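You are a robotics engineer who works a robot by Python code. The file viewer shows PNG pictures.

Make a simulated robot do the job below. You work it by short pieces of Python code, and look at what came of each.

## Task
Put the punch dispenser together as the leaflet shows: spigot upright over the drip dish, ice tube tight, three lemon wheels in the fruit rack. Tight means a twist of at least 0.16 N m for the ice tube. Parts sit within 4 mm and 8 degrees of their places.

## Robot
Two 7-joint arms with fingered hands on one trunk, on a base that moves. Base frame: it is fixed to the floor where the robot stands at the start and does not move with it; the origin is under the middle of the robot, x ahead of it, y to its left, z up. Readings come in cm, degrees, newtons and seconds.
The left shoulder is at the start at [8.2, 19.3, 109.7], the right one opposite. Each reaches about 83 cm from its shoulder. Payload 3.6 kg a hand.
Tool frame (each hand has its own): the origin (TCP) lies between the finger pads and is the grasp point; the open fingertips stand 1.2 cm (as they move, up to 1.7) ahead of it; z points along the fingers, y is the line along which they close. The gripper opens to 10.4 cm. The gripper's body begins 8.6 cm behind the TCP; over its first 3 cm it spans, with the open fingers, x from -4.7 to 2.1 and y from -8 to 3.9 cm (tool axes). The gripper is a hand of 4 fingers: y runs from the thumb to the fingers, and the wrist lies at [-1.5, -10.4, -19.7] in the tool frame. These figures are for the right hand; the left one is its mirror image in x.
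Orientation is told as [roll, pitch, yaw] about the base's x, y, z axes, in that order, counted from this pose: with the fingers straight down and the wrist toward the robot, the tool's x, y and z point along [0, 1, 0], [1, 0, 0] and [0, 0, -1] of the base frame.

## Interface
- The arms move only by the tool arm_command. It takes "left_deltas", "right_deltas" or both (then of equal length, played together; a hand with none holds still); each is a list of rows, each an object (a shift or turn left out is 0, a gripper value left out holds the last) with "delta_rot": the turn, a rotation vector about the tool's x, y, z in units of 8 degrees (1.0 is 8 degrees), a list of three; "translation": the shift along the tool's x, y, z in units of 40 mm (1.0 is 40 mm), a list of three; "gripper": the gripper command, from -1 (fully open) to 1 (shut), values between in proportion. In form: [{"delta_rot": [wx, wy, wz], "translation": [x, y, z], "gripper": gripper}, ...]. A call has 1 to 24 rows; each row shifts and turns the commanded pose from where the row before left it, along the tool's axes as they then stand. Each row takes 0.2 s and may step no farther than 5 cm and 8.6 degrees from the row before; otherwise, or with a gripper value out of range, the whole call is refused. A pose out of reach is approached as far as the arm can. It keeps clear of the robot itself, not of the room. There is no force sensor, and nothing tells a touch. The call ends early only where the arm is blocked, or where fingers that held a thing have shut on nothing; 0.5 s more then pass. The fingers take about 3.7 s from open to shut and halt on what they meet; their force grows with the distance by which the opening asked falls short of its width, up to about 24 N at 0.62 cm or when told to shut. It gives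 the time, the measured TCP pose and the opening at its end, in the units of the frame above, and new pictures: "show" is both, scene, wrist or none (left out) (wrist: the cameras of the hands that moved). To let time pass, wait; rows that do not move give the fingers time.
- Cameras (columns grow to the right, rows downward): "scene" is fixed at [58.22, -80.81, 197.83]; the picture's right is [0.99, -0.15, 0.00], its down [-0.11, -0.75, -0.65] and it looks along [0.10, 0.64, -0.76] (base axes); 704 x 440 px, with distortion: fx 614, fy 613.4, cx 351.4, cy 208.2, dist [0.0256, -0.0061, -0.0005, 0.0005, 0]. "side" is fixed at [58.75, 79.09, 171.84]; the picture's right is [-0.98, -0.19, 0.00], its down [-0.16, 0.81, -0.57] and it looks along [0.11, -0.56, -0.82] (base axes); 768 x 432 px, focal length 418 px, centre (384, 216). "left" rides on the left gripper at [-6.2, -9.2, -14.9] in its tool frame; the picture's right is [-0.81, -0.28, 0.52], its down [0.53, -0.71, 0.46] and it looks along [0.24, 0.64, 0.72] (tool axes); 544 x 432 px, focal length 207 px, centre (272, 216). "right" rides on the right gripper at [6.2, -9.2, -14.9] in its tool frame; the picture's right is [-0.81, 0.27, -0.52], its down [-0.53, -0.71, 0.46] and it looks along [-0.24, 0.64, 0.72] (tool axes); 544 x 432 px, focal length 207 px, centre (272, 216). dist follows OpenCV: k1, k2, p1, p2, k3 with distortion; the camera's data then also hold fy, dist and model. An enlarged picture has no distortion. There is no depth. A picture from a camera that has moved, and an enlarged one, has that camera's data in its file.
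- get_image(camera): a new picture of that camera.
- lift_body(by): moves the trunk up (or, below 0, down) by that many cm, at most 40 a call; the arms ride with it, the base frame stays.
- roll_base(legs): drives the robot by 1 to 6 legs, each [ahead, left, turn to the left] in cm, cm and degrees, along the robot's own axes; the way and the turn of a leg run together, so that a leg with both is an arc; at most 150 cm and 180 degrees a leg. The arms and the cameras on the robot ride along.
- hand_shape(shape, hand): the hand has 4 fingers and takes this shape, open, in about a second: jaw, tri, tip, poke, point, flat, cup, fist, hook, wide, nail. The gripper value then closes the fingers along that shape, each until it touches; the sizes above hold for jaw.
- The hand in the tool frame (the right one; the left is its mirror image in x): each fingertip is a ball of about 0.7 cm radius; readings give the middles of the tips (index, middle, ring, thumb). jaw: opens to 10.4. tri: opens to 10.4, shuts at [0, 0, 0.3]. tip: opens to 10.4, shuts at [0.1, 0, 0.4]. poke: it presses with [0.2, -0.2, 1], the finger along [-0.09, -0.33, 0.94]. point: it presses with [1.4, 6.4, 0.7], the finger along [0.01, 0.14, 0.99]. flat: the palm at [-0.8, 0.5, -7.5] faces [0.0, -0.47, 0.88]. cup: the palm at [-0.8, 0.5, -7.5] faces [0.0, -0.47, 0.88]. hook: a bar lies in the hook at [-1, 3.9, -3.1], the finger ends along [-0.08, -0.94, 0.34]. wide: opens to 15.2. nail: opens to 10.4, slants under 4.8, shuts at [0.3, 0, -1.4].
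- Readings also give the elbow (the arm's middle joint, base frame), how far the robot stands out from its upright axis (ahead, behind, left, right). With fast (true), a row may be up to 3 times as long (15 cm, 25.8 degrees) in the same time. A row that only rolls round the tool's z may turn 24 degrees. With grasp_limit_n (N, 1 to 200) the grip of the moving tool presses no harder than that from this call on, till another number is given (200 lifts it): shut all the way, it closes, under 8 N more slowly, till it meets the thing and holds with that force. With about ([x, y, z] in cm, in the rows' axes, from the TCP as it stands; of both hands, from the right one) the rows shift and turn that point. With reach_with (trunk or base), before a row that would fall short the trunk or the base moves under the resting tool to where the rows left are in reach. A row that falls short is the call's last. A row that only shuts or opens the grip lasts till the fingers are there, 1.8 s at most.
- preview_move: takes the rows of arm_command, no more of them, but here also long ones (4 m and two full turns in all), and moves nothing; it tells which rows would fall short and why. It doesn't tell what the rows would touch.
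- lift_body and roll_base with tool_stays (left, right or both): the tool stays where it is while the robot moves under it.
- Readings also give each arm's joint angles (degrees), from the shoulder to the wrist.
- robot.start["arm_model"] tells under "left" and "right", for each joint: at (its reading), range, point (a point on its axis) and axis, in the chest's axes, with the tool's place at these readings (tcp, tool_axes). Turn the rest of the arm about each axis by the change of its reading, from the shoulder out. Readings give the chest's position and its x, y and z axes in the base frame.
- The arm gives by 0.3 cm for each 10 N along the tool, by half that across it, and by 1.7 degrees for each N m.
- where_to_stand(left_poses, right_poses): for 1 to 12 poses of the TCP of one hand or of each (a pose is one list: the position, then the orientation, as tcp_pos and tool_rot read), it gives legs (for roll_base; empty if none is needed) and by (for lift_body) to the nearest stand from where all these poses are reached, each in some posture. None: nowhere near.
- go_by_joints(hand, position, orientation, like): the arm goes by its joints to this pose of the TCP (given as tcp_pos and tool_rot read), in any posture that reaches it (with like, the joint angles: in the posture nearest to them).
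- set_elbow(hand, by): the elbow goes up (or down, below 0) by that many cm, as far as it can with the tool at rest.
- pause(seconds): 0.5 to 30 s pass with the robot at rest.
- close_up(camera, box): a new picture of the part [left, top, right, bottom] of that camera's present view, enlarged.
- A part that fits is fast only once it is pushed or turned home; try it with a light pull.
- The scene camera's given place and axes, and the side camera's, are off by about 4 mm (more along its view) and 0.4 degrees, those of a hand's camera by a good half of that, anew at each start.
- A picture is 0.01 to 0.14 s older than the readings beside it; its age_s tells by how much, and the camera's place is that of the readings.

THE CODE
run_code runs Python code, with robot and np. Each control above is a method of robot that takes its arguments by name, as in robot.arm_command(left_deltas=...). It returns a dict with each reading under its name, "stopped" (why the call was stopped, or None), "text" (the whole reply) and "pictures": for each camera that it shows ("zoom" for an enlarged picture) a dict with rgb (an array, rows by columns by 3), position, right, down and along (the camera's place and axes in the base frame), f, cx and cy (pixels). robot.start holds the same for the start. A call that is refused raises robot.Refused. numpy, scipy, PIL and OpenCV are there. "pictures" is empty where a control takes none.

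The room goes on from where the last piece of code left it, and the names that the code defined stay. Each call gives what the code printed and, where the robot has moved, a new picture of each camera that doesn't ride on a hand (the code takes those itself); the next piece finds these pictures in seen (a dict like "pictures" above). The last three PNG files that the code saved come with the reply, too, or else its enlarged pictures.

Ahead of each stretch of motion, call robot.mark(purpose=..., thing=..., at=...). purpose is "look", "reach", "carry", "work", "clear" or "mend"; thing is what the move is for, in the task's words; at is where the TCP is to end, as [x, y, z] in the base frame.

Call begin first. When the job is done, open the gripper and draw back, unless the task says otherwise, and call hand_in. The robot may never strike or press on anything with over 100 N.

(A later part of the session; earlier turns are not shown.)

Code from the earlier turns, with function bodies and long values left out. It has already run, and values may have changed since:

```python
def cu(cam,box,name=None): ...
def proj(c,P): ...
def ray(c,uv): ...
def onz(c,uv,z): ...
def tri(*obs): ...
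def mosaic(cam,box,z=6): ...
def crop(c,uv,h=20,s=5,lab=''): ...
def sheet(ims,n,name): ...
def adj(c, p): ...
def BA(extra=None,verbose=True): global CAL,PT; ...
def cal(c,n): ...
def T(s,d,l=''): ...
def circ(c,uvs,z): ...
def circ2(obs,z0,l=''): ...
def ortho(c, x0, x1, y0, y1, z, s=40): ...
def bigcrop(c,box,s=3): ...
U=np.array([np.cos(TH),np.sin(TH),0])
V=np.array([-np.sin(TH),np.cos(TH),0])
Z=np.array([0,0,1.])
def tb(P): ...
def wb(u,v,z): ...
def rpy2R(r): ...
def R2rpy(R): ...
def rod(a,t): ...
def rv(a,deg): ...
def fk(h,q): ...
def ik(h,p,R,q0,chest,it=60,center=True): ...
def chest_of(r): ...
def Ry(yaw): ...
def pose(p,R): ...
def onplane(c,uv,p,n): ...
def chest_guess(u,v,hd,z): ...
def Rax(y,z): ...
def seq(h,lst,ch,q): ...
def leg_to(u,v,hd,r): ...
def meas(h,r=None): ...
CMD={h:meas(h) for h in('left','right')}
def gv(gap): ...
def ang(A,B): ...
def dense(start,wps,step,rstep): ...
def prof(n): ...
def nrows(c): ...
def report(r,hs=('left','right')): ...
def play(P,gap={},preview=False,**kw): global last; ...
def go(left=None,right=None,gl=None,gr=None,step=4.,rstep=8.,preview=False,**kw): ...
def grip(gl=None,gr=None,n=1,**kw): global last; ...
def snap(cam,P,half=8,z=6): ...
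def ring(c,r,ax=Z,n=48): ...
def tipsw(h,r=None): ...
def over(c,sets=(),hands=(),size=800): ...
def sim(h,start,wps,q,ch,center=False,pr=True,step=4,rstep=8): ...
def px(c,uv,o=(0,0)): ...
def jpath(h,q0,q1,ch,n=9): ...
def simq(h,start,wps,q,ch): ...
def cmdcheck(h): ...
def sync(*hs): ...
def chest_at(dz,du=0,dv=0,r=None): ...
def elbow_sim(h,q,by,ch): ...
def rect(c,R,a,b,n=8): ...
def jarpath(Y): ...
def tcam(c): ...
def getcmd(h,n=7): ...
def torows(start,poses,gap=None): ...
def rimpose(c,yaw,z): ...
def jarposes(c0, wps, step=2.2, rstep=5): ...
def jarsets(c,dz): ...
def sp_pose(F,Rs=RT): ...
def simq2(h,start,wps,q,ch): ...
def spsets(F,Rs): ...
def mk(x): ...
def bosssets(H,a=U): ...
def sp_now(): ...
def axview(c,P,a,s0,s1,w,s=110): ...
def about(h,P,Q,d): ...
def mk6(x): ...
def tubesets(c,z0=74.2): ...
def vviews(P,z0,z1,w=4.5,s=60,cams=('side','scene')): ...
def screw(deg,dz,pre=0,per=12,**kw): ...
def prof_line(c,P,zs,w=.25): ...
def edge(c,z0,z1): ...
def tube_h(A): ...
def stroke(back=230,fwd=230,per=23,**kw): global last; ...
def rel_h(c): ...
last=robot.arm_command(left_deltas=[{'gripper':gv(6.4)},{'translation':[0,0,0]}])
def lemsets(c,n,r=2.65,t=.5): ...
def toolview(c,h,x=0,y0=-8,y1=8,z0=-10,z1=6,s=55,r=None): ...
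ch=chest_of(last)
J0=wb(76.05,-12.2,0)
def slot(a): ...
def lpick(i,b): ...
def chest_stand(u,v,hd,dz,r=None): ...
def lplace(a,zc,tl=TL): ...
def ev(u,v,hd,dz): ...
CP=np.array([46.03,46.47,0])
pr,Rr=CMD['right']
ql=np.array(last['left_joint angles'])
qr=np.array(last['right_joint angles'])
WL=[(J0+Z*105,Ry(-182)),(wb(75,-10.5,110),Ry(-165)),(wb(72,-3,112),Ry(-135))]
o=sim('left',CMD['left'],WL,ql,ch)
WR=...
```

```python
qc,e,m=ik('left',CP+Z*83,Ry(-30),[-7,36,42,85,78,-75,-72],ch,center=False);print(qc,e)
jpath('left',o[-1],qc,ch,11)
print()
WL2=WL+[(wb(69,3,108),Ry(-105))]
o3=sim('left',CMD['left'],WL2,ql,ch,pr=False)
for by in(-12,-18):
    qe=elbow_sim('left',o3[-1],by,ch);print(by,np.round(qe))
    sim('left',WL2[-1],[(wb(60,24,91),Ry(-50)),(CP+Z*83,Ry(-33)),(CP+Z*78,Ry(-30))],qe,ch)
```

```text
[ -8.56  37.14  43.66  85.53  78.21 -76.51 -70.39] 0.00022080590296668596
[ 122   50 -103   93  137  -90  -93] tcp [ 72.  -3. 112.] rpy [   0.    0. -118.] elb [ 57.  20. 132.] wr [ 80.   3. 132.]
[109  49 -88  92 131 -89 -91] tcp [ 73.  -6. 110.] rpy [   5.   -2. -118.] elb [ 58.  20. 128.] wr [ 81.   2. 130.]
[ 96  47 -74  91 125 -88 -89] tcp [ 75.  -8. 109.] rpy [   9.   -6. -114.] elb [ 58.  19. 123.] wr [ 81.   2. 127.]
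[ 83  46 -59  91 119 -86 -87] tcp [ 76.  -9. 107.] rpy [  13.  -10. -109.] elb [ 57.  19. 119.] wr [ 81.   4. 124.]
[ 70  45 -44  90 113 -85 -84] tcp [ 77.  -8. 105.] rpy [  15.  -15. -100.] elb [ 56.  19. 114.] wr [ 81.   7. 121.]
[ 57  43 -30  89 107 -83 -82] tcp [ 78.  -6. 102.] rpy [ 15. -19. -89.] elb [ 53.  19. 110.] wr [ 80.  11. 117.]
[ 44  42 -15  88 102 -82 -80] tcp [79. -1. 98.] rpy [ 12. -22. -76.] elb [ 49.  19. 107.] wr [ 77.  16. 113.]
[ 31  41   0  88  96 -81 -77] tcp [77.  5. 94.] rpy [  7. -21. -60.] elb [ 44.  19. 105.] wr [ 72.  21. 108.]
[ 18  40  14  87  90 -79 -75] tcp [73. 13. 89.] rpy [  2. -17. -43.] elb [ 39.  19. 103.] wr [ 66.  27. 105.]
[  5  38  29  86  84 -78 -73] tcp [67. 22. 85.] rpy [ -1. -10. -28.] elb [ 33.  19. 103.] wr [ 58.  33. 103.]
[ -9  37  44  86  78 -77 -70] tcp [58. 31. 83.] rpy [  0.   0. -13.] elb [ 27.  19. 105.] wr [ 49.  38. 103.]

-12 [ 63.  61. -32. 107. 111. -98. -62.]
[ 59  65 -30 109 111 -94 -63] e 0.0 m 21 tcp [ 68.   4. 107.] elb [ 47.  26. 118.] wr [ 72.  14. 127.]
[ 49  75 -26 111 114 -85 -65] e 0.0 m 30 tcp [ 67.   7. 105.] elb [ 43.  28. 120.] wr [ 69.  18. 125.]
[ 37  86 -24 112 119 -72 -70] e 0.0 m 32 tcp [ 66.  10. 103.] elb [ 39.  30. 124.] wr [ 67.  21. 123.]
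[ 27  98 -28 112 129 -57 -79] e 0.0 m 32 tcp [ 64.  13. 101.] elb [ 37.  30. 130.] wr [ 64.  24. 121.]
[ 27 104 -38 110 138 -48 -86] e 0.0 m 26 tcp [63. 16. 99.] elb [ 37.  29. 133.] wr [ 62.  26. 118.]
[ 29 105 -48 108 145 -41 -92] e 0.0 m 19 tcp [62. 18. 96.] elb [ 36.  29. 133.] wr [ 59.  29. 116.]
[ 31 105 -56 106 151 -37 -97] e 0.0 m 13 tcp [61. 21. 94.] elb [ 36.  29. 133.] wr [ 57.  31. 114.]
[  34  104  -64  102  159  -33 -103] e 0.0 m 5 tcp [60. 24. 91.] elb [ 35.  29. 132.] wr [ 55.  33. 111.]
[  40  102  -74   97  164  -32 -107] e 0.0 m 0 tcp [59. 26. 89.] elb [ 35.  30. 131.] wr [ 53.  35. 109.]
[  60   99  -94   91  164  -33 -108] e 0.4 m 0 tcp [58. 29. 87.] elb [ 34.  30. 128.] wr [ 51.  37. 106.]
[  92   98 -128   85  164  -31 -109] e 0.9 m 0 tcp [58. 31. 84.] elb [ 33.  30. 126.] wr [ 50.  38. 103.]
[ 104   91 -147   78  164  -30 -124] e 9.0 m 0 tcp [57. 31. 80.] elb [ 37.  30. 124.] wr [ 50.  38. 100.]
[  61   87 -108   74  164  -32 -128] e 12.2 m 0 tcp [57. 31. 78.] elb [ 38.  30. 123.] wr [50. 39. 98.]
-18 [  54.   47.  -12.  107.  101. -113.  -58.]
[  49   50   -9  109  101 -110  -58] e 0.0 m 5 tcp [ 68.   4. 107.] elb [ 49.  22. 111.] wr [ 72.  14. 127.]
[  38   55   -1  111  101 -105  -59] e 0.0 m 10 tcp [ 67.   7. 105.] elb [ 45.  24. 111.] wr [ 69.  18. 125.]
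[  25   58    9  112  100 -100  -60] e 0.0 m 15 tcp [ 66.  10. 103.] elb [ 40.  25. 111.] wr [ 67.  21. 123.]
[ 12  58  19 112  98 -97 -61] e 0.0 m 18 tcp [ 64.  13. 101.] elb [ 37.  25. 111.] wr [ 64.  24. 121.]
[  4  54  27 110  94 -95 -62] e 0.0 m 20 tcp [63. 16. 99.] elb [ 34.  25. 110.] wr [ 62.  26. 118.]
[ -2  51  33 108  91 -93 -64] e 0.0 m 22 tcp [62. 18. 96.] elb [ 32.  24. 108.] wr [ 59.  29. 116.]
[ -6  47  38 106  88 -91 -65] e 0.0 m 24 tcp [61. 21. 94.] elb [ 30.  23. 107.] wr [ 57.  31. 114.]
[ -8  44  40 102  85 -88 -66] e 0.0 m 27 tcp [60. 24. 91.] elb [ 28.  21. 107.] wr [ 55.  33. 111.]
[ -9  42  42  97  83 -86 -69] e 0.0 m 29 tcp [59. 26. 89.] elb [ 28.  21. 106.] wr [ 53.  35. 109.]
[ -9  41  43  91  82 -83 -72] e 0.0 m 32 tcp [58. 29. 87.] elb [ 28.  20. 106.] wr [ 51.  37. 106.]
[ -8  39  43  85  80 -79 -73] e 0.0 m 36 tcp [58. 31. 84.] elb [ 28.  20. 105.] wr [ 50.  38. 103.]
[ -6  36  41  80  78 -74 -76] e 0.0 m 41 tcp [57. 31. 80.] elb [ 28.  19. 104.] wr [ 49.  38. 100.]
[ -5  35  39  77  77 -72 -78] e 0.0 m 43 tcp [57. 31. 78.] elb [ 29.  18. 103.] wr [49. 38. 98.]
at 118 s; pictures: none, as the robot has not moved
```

```python
for end in[(wb(65,13,104),Ry(-90)),(wb(63,19,100),Ry(-85))]:
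    WL3=[(J0+Z*105,Ry(-182)),(wb(74.8,-10,109.5),Ry(-163)),(wb(70.5,0,108.5),Ry(-130)),end]
    o3=sim('left',CMD['left'],WL3,ql,ch,pr=False);print(len(o3))
    jpath('left',o3[-1],qc,ch,9)
```

```text
14
[ 121   90 -110  108  125  -75  -78] tcp [ 65.  13. 104.] rpy [  0.   0. -73.] elb [ 38.  30. 127.] wr [ 67.  23. 124.]
[105  83 -90 105 119 -75 -77] tcp [ 69.  12. 105.] rpy [  4.   5. -76.] elb [ 42.  29. 127.] wr [ 70.  21. 125.]
[ 88  77 -71 102 113 -75 -76] tcp [ 73.  10. 104.] rpy [  8.   7. -78.] elb [ 45.  28. 125.] wr [ 72.  19. 125.]
[ 72  70 -52 100 107 -75 -75] tcp [ 76.   8. 104.] rpy [ 12.   4. -77.] elb [ 47.  27. 121.] wr [ 74.  17. 124.]
[ 56  64 -33  97 101 -76 -74] tcp [ 78.   8. 102.] rpy [ 14.  -0. -73.] elb [ 47.  26. 117.] wr [ 75.  18. 121.]
[ 40  57 -14  94  96 -76 -73] tcp [79. 10. 99.] rpy [ 14.  -6. -64.] elb [ 45.  24. 112.] wr [ 73.  21. 117.]
[ 24  50   5  91  90 -76 -72] tcp [76. 15. 94.] rpy [ 10.  -9. -50.] elb [ 41.  23. 108.] wr [ 69.  26. 112.]
[  8  44  25  88  84 -76 -71] tcp [70. 22. 88.] rpy [  4.  -8. -32.] elb [ 35.  21. 105.] wr [ 61.  32. 106.]
[ -9  37  44  86  78 -77 -70] tcp [58. 31. 83.] rpy [  0.   0. -13.] elb [ 27.  19. 105.] wr [ 49.  38. 103.]
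15
[ 117   96 -112  101  124  -74  -88] tcp [ 63.  19. 100.] rpy [  0.   0. -68.] elb [ 35.  30. 126.] wr [ 64.  30. 120.]
[101  88 -93  99 119 -74 -86] tcp [ 68.  19. 101.] rpy [  4.   7. -73.] elb [ 39.  30. 126.] wr [ 68.  27. 122.]
[ 86  81 -73  97 113 -75 -84] tcp [ 72.  16. 102.] rpy [  7.   9. -76.] elb [ 43.  29. 125.] wr [ 71.  24. 123.]
[ 70  74 -54  95 107 -75 -81] tcp [ 75.  13. 101.] rpy [ 11.   7. -76.] elb [ 45.  28. 122.] wr [ 73.  21. 122.]
[ 54  66 -34  93 101 -75 -79] tcp [77. 12. 99.] rpy [ 13.   3. -72.] elb [ 46.  26. 117.] wr [ 74.  21. 119.]
[ 39  59 -15  92  96 -76 -77] tcp [78. 12. 97.] rpy [ 13.  -3. -64.] elb [ 44.  25. 112.] wr [ 73.  23. 116.]
[ 23  52   5  90  90 -76 -75] tcp [76. 16. 93.] rpy [ 10.  -7. -50.] elb [ 40.  23. 108.] wr [ 69.  27. 111.]
[  7  44  24  88  84 -76 -73] tcp [69. 23. 88.] rpy [  4.  -6. -33.] elb [ 34.  21. 105.] wr [ 61.  32. 106.]
[ -9  37  44  86  78 -77 -70] tcp [58. 31. 83.] rpy [  0.   0. -13.] elb [ 27.  19. 105.] wr [ 49.  38. 103.]
at 118 s; pictures: none, as the robot has not moved
```

```python
c0_=snap('side',wb(63,-12.2,88.4),5)
robot.mark(purpose='work',thing='spigot (light pull to check the fit)',at=[float(a) for a in pr-U*.27])
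go(left=[(J0+Z*104-U*.25,Ry(-184)),(wb(75.3,-11.2,108),Ry(-170))],right=[(pr-U*.27,Rr)])
c1_=snap('side',wb(63,-12.2,88.4),5)
sheet([axview(c,wb(64.45,-12.2,88.4),U,-5,4,2.5) for c in(c0_,c1_)],1,'a.png')
A=[snap('side',J0+Z*100,12),snap('scene',J0+Z*100,12)]
sheet([over(c,[ring(J0+Z*105,9.03),ring(J0+Z*105,8.55),ring(J0+Z*101.63,2.45,n=30)],size=900) for c in A],2,'b.png')
```

```text
t 119.6 stopped None chest [37.86, -10.25, 127.49]
left pos [ 75.49  11.06 107.9 ] tb [ 75.46 -11.23 107.9 ] rot [0.2, -0.1, -153.0] gap 6.43 err [ 0.17  0.02 -0.1 ] [-0.22 -0.    0.2 ]
   q [114.6, 24.5, -102.2, 73.8, 131.3, -102.9, -120.0] elb [ 64.73   8.65 130.09] tips [[-0.89, 3.95, 0.44], [0.92, 3.92, 0.43], [2.5, -0.58, -5.67], [-0.02, -4.06, 0.25]]
right pos [61.35  5.54 89.12] tb [ 60.33 -12.43  89.12] rot [-25.3, -3.4, 106.7] gap 1.79 err [0.36 0.18 0.02] [ 0.18 -0.26 -0.12]
   q [80.5, 25.6, -111.3, 128.6, 8.9, -54.7, 29.2] elb [ 61.06 -51.27 113.11] tips [[1.0, 1.84, 0.37], [-0.83, 1.45, 0.32], [-2.46, -0.41, -6.59], [-0.01, -1.32, 0.15]]
["left joints allow a turn about the tool's z of: [70.0, -120.0]", "right joints allow a turn about the tool's z of: [120.0, -60.0]"]
side [-0.   -0.76  0.65]
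side [-0.   -0.76  0.65]
at 120 s; pictures: scene, side, a.png, b.png
```

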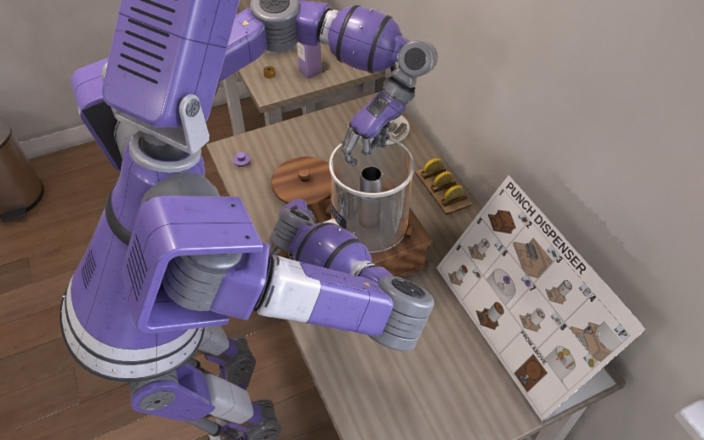

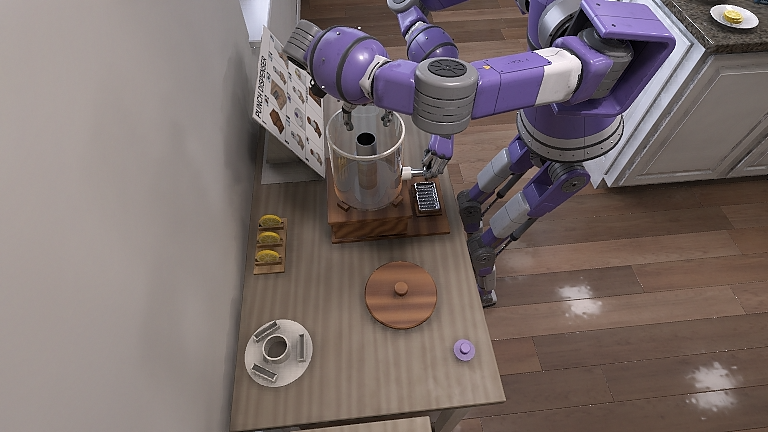

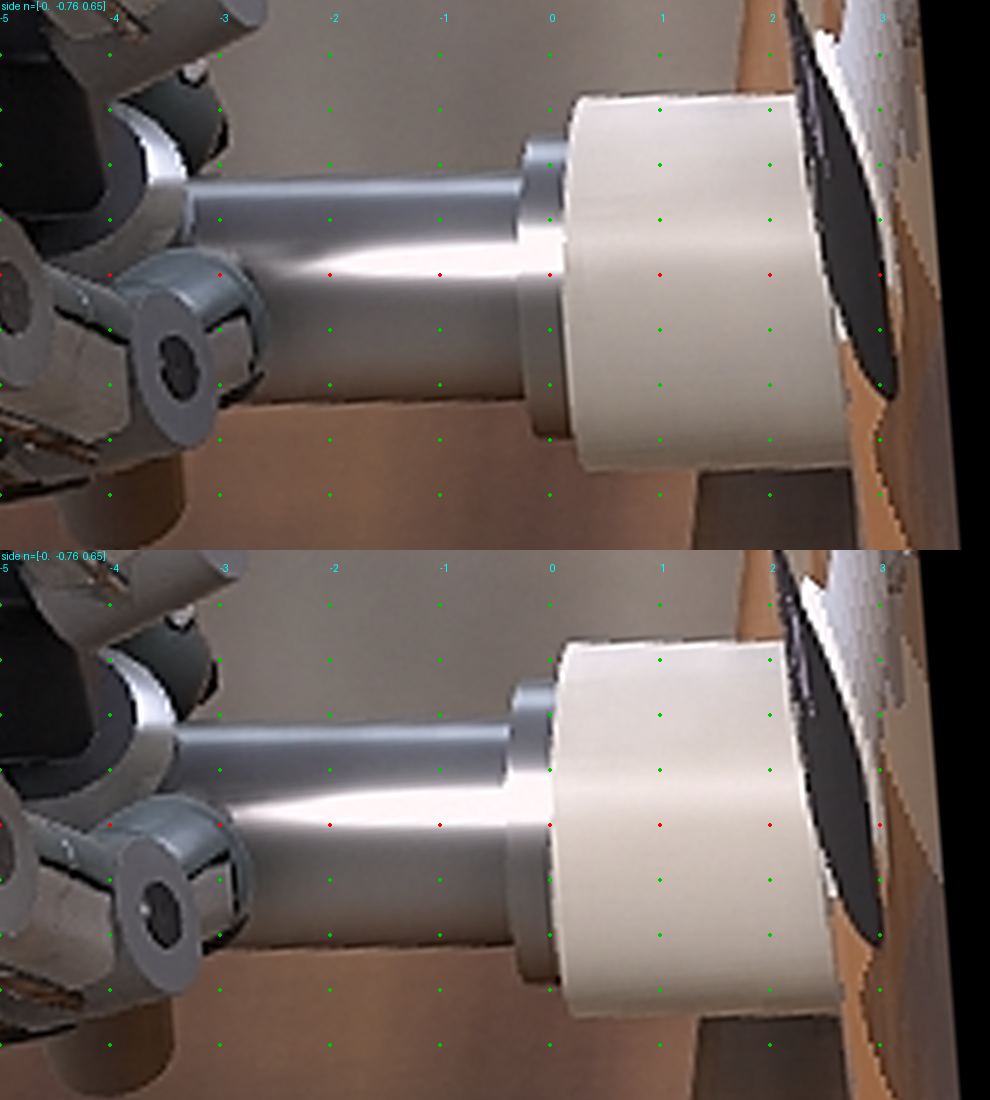

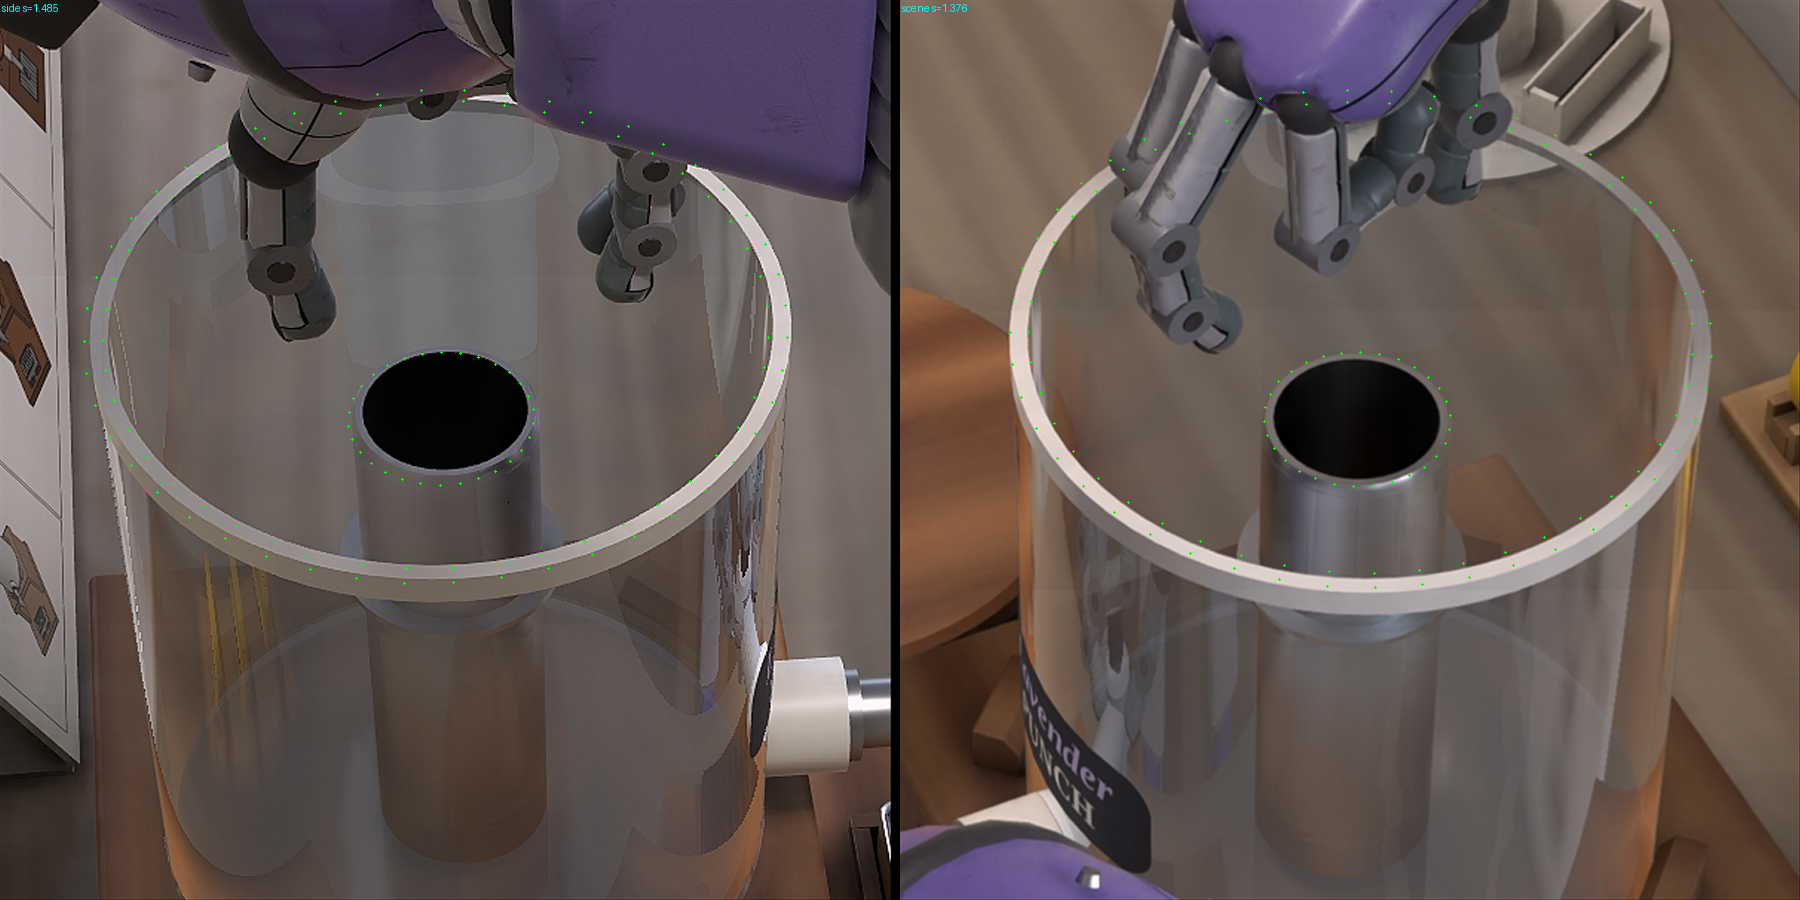

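```python
pr,Rr=CMD['right']
WR=[(pr+U*.3-Rr[:,2]*5.2,Rr),(wb(57.6,-17,94.3),rv(V,-18)@Ry(90)),(wb(57.8,-25,88.7),rv(V,-15)@Ry(86)),(wb(57,-37,85),rv(V,-15)@Ry(70))]
WL=[(wb(74,-8,109.5),Ry(-153)),(wb(69,3,108),Ry(-105))]
ok=go(left=WL,right=WR,preview=True)
if ok:
    robot.mark(purpose='clear',thing='spigot and ice tube',at=[float(a) for a in WR[-1][0]])
    grip(gr=4.2)
    go(left=WL,right=WR,gl=4.2)
    F0=wb(60,-12.3,88.4)
    B_=[snap('side',F0,6),snap('scene',F0,6)]
    Rs=np.stack([U,V,Z],1)
    sheet([over(c,spsets(wb(64.45,-12.3,88.4),Rs),size=900) for c in B_],2,'a.png')
```

```text
10 rows: every row is in reach
left fingertips at the last pose, as now bent (base frame): [[64.4, 18.9, 107.6], [66.2, 19.0, 107.6], [67.6, 23.6, 113.6], [65.1, 26.9, 107.7]]
right fingertips at the last pose, as now bent (base frame): [[64.6, -17.0, 84.5], [66.2, -17.4, 85.0], [66.0, -19.9, 91.9], [65.3, -20.2, 84.7]]
t 121.0 stopped None chest [37.82, -10.25, 127.5]
right pos [61.04  5.51 89.01] tb [ 60.03 -12.37  89.01] rot [-25.1, -3.2, 106.8] gap 4.08 err [ 0.05  0.15 -0.09] [-0.07 -0.12 -0.01]
   q [80.4, 25.5, -111.5, 128.7, 9.0, -54.8, 29.2] elb [ 61.06 -51.27 113.11] tips [[0.91, 2.8, 0.49], [-0.78, 2.79, 0.42], [-2.48, -0.79, -5.56], [-0.03, -2.91, 0.33]]
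["right joints allow a turn about the tool's z of: [120.0, -60.0]"]
t 123.6 stopped None chest [37.99, -10.31, 127.45]
left pos [ 64.97  22.64 108.27] tb [ 68.74   2.9  108.27] rot [-0.3, -0.2, -88.4] gap 4.16 err [-0.22 -0.18  0.27] [-0.21  0.29 -0.2 ]
   q [122.7, 71.1, -107.0, 107.1, 130.4, -75.3, -75.7] elb [ 47.76  27.1  129.63] tips [[-0.84, 2.85, 0.41], [0.89, 2.77, 0.36], [2.51, -0.69, -5.54], [0.05, -2.94, 0.25]]
right pos [ 65.37 -18.84  84.81] tb [ 57.13 -36.93  84.81] rot [-14.0, -5.2, 87.5] gap 4.09 err [ 0.11  0.11 -0.19] [0.13 0.13 0.08]
   q [69.8, 76.3, -112.6, 134.5, -4.2, -22.5, 33.5] elb [ 42.32 -69.81 119.97] tips [[0.91, 2.8, 0.49], [-0.78, 2.79, 0.42], [-2.46, -0.64, -5.51], [-0.03, -2.91, 0.33]]
["left joints allow a turn about the tool's z of: [130.0, -100.0]", "right joints allow a turn about the tool's z of: [140.0, -30.0]"]
at 124 s; pictures: scene, side, a.png
```

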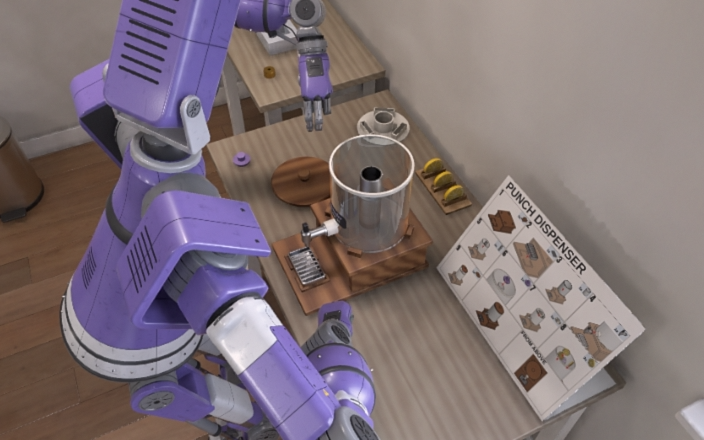

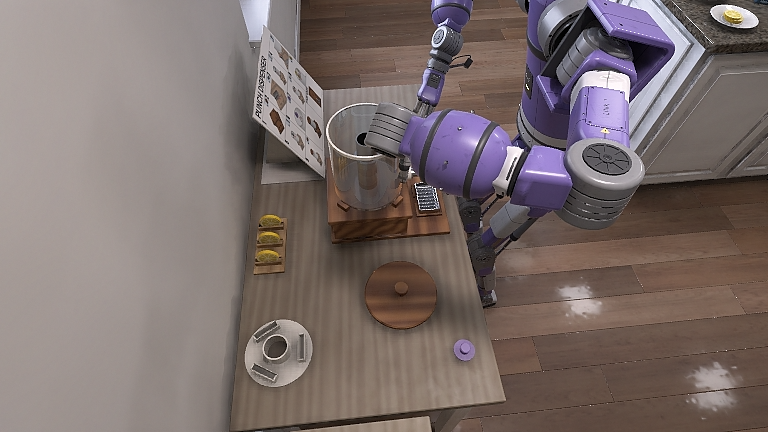

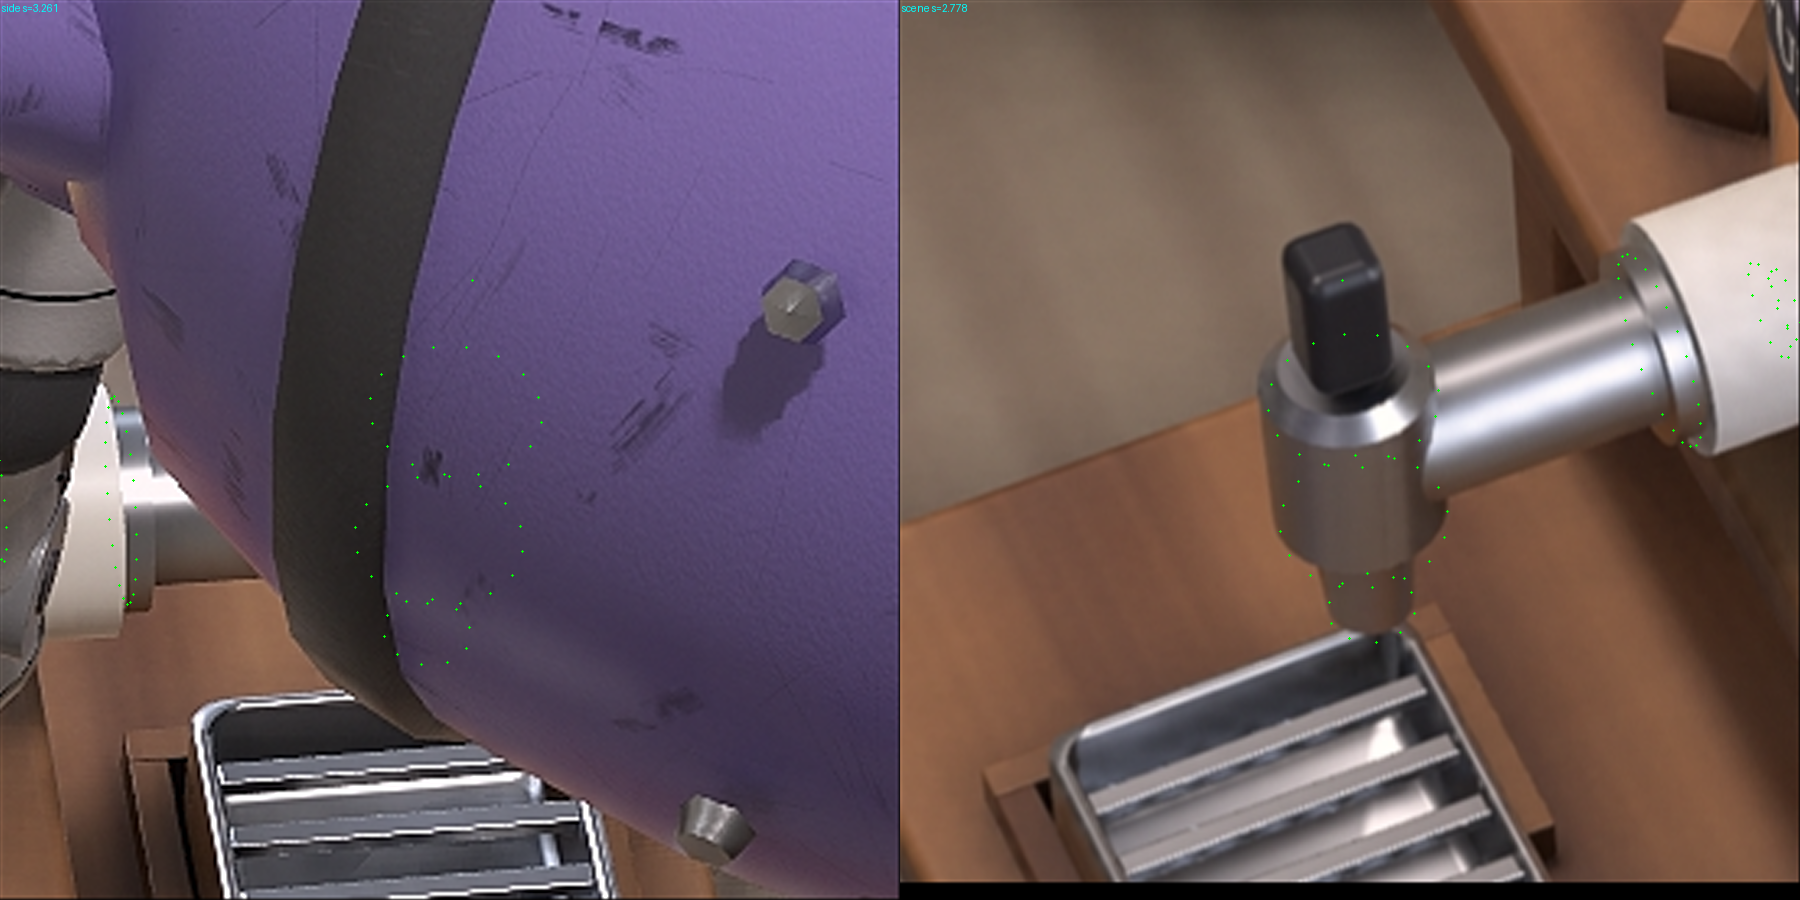

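```python
robot.mark(purpose='reach',thing='cap of the ice tube',at=[float(a) for a in CP+Z*76.55])
last=robot.set_elbow(hand='left',by=-18);report(last,['left']);ch=chest_of(last);CMD['left']=getcmd('left',5)
W=[(wb(60,24,91),Ry(-50)),(CP+Z*83,Ry(-33)),(CP+Z*78.5,Ry(-30))]
o=sim('left',CMD['left'],W,np.array(last['left_joint angles']),ch,pr=False);print(np.round(o[-1]))
if o[-1][1]<55 and go(left=W,preview=True):
    go(left=W,gl=4.2,step=4.5)
    CA=[snap('side',CP+Z*77,6),snap('scene',CP+Z*77,6)]
    B_=[snap('side',F0,6),snap('scene',F0,6)]
    sheet([over(c,spsets(wb(64.45,-12.3,88.4),Rs),size=900) for c in B_],2,'a.png')
    A=[snap('side',J0+Z*102,10),snap('scene',J0+Z*102,10)]
    sheet([over(c,size=950) for c in A],2,'b.png')
    sheet([over(c,[ring(CP+Z*77.08,1.0,n=20),ring(CP+Z*75.28,2.45,n=30)],['left'],size=800) for c in CA],2,'c.png')
```

```text
t 125.9 stopped None chest [37.83, -10.35, 127.42]
left pos [ 64.99  22.66 108.23] tb [ 68.77   2.91 108.23] rot [0.2, -0.2, -88.3] gap 4.16 err [-0.2  -0.16  0.23] [-0.19 -0.21 -0.1 ]
   q [54.0, 48.0, -12.5, 107.1, 102.1, -112.4, -58.0] elb [ 50.59  21.03 111.78] tips [[-0.84, 2.85, 0.41], [0.89, 2.77, 0.36], [2.51, -0.69, -5.54], [0.05, -2.94, 0.25]]
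left cmd-meas [ 0.18  0.22 -0.25] [ 0.1   0.24 -0.05] res 0.06 tips [-0.05 -0.03 -0.01 -0.01  0.01  0.03 -0.02 -0.02  0.03 -0.04  0.04  0.02]
[ -5.  36.  39.  77.  78. -72. -77.]
13 rows: every row is in reach
left fingertips at the last pose, as now bent (base frame): [[48.5, 44.9, 78.1], [49.0, 46.7, 78.1], [45.9, 49.0, 84.0], [43.2, 47.1, 78.2]]
t 128.8 stopped None chest [37.81, -10.34, 127.39]
left pos [45.93 46.32 78.37] tb [57.36 31.07 78.37] rot [0.1, 0.2, -13.1] gap 4.16 err [-0.1  -0.15 -0.13] [0.14 0.17 0.1 ]
   q [-8.1, 38.5, 36.3, 77.4, 81.6, -68.5, -76.3] elb [ 27.73  19.33 104.54] tips [[-0.84, 2.85, 0.41], [0.89, 2.77, 0.36], [2.51, -0.69, -5.54], [0.05, -2.94, 0.25]]
["left joints allow a turn about the tool's z of: [120.0, -280.0]"]
at 129 s; pictures: scene, side, a.png, b.png, c.png
```

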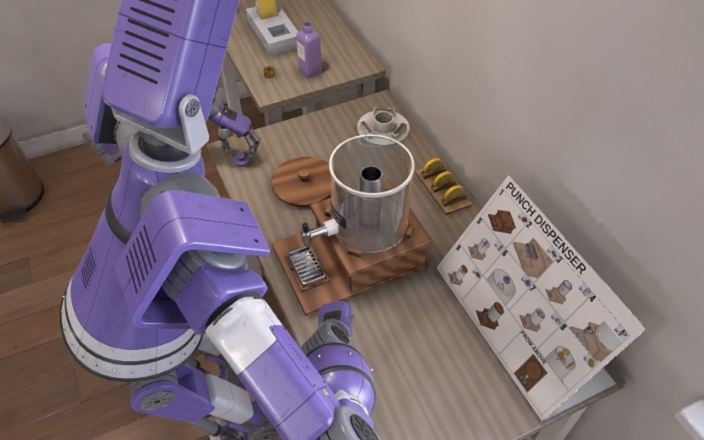

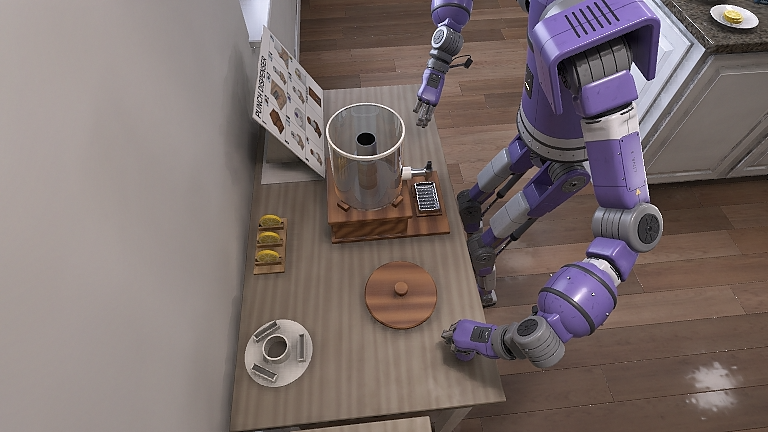

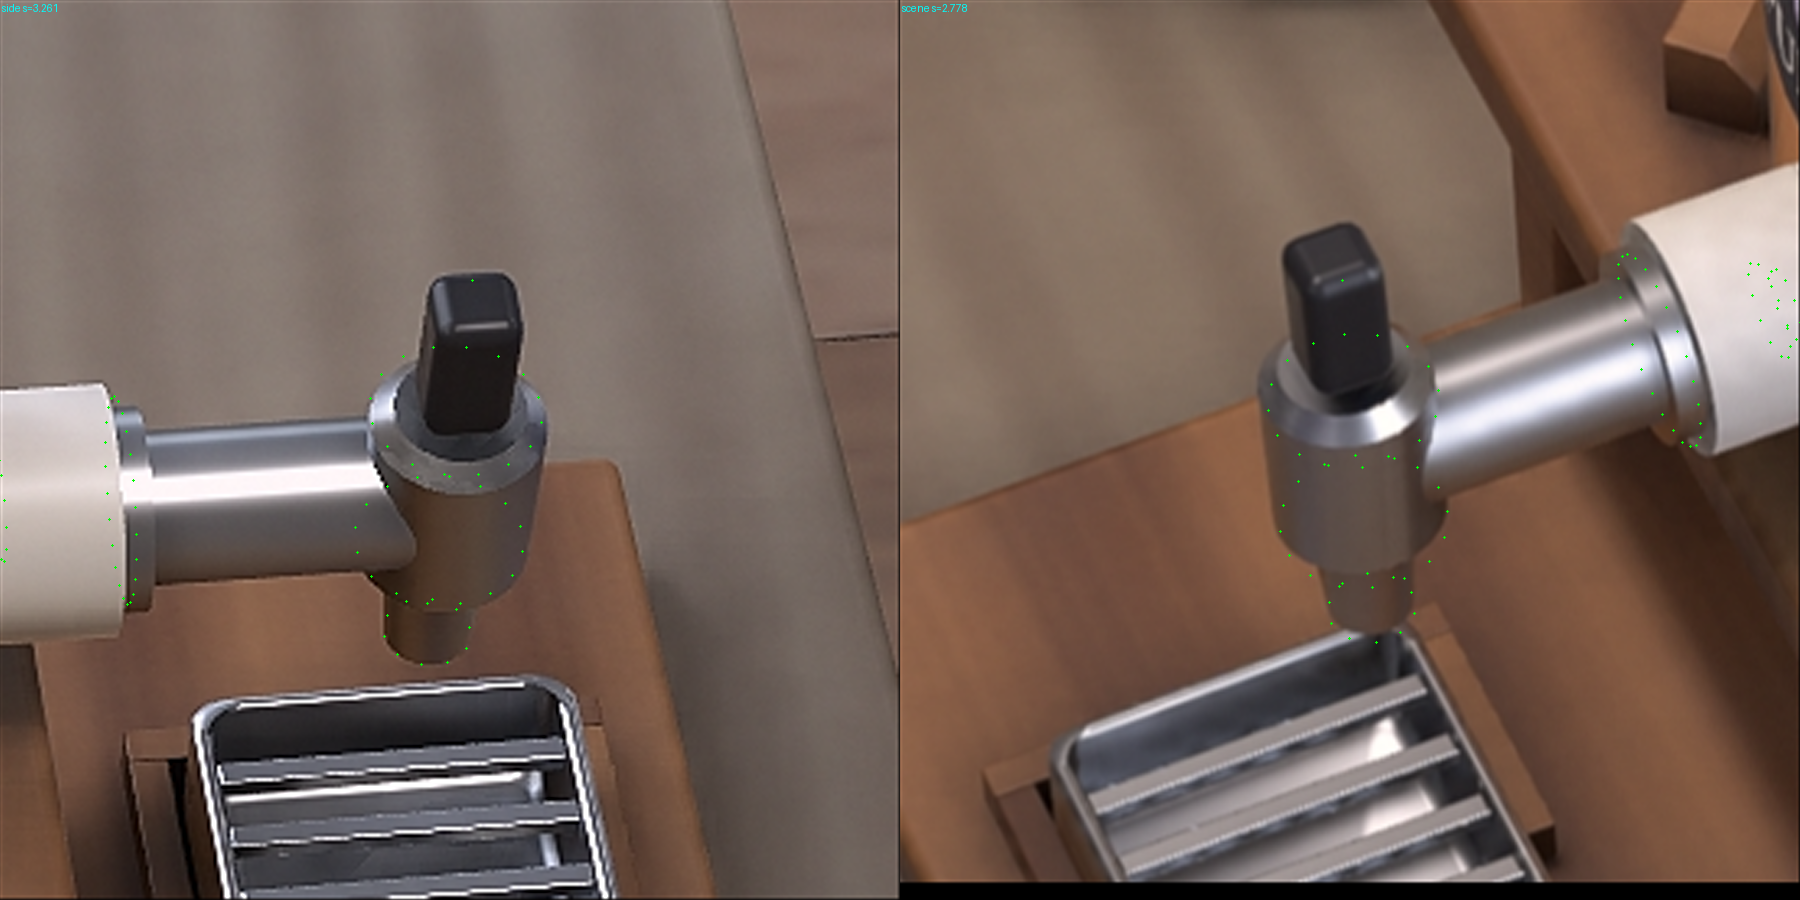

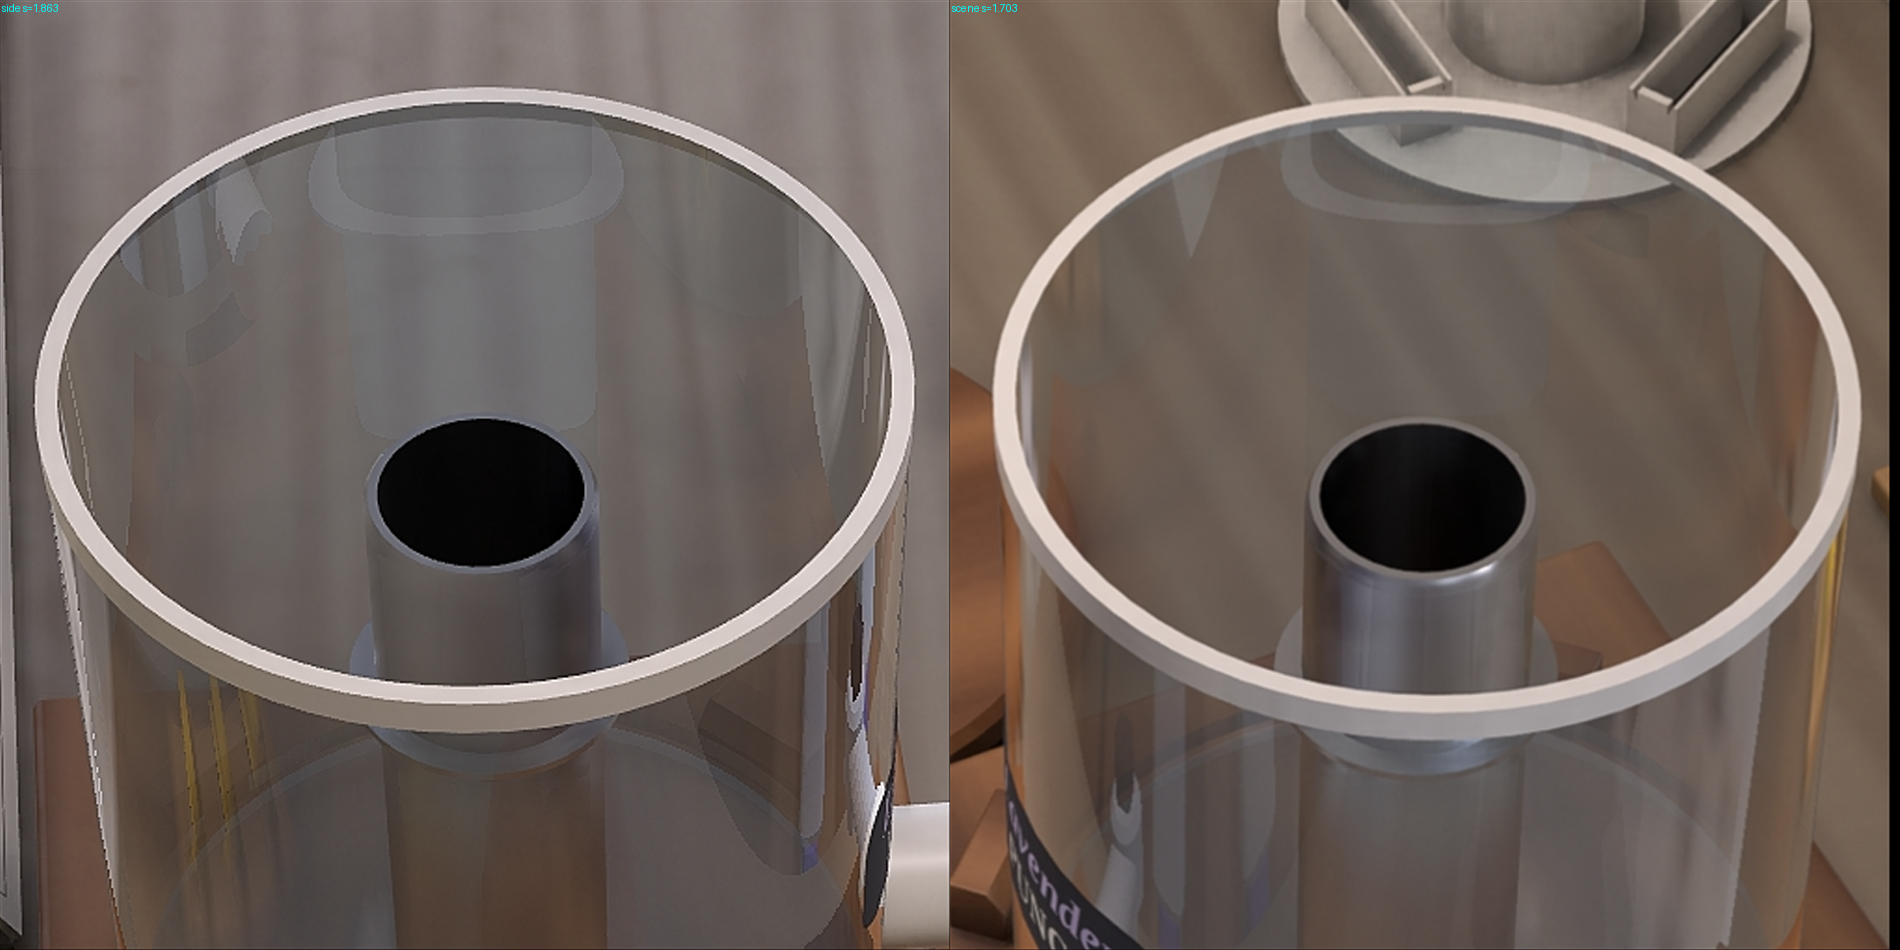

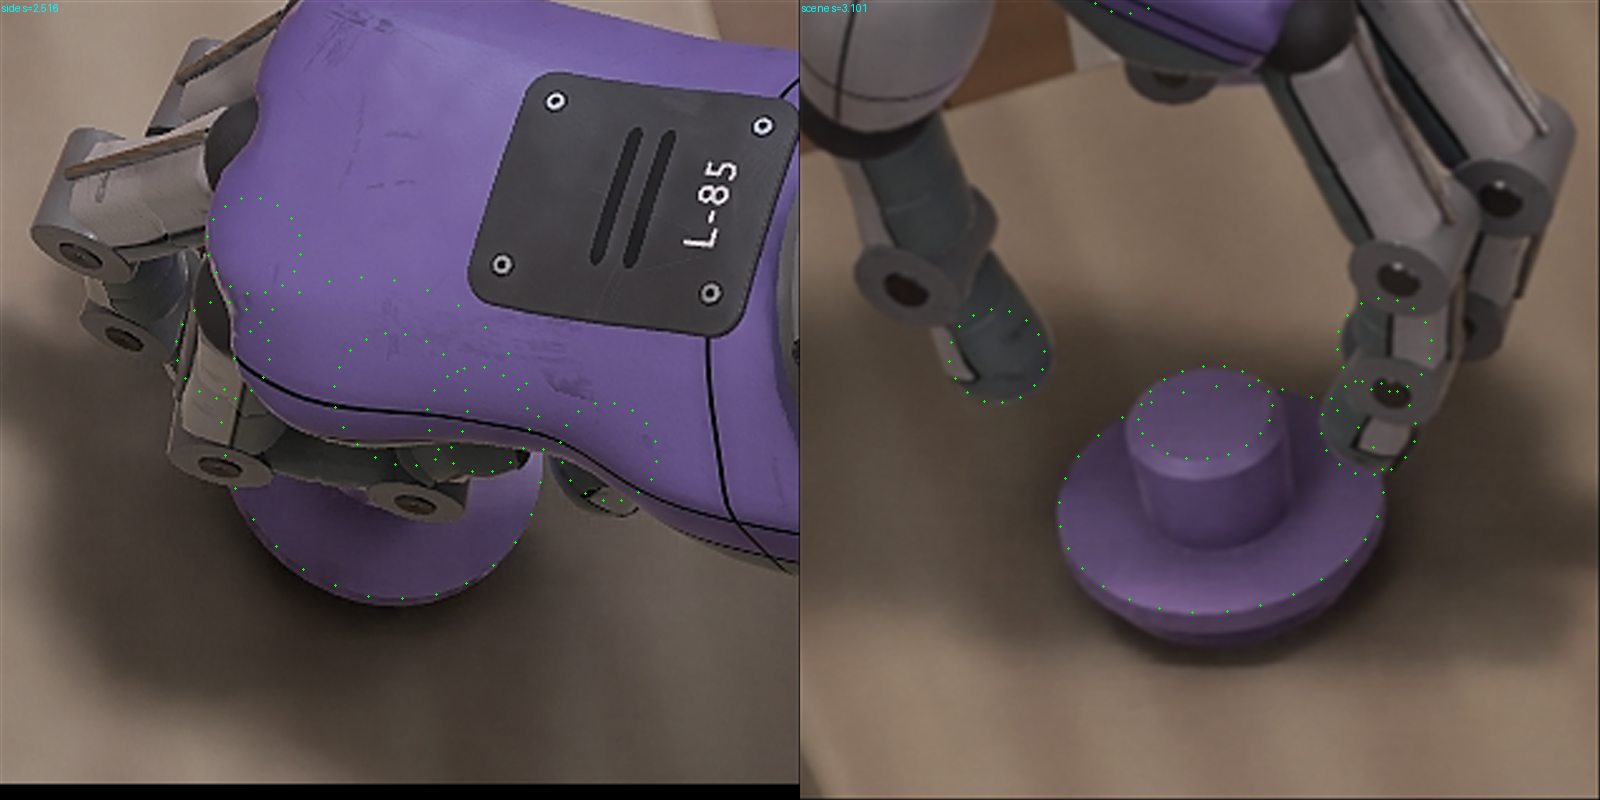

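```python
P,e=tri((B_[0],px(B_[0],(474,299))),(B_[1],px(B_[1],(1332,252),(900,0))));print('lever top',tb(P),e)
o=(950,0)
t=circ2([(A[0],px(A[0],[(377,494),(585,490),(482,419),(481,567)])),(A[1],px(A[1],[(1320,497),(1526,497),(1422,423),(1423,571)],o))],101.6,'tube');print(tb([*t[:2],0]))
j=circ2([(A[0],px(A[0],[(35,400),(915,385),(480,87),(478,703)])),(A[1],px(A[1],[(993,400),(1861,400),(1425,97),(1425,712)],o))],105,'rim');print(tb([*j[:2],0]))
TC=np.array([*t[:2],0])
go(left=[(CP+Z*76.6+[.07,.1,0],Ry(-30))],gl=3.4)
grip(gl=0,grasp_limit_n=12)
c=snap('scene',CP+Z*77,6);l=robot.get_image(camera='left')['pictures']['left']
def hz(P,half=5,cam='left'):
    l=robot.get_image(camera=cam)['pictures'][cam];uv=proj(l,P);r=half*l['f']/((P-l['position'])@l['along']);H,W=l['rgb'].shape[:2]
    z=robot.close_up(camera=cam,box=[float(max(0,uv[0]-r*1.26)),float(max(0,uv[1]-r)),float(min(W,uv[0]+r*1.26)),float(min(H,uv[1]+r))])['pictures']['zoom'];z['cam']=cam;return z
sheet([over(c,[ring(CP+Z*77.08,1.0,n=20),ring(CP+Z*75.28,2.45,n=30)],['left'],size=800) for c in(c,hz(CP+Z*76))],2,'c.png')
```

```text
lever top [ 60.05 -11.88  92.37] [0.02, 0.02]
tube [ 76.25  10.17 101.81   2.18] 0.04
[ 75.94 -12.3    0.  ]
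rim [ 76.25  10.14 105.     9.01] 0.04
[ 75.93 -12.33   0.  ]
t 129.4 stopped None chest [37.83, -10.32, 127.39]
left pos [46.01 46.66 76.47] tb [57.53 31.37 76.47] rot [0.1, 0.2, -13.1] gap 3.61 err [-0.09  0.09 -0.13] [0.14 0.17 0.1 ]
   q [-5.5, 38.1, 34.4, 72.6, 81.6, -67.3, -79.8] elb [ 28.74  19.03 104.03] tips [[-0.89, 2.45, 0.38], [0.95, 2.43, 0.39], [2.54, -0.66, -5.62], [0.05, -2.29, 0.23]]
["left joints allow a turn about the tool's z of: [110.0, -280.0]"]
t 130.9 stopped None chest [37.82, -10.34, 127.39]
left pos [46.01 46.63 76.51] tb [57.52 31.34 76.51] rot [0.2, 0.2, -13.2] gap 1.51 err [-0.09  0.06 -0.09] [ 0.24  0.15 -0.  ]
   q [-5.6, 38.1, 34.4, 72.7, 81.6, -67.3, -79.7] elb [ 28.74  19.03 104.03] tips [[-0.96, 1.61, 0.44], [0.81, 1.42, 0.36], [2.48, -0.71, -5.83], [0.02, -1.7, 0.31]]
["left joints allow a turn about the tool's z of: [110.0, -280.0]"]
at 131 s; pictures: scene, side, c.png
```

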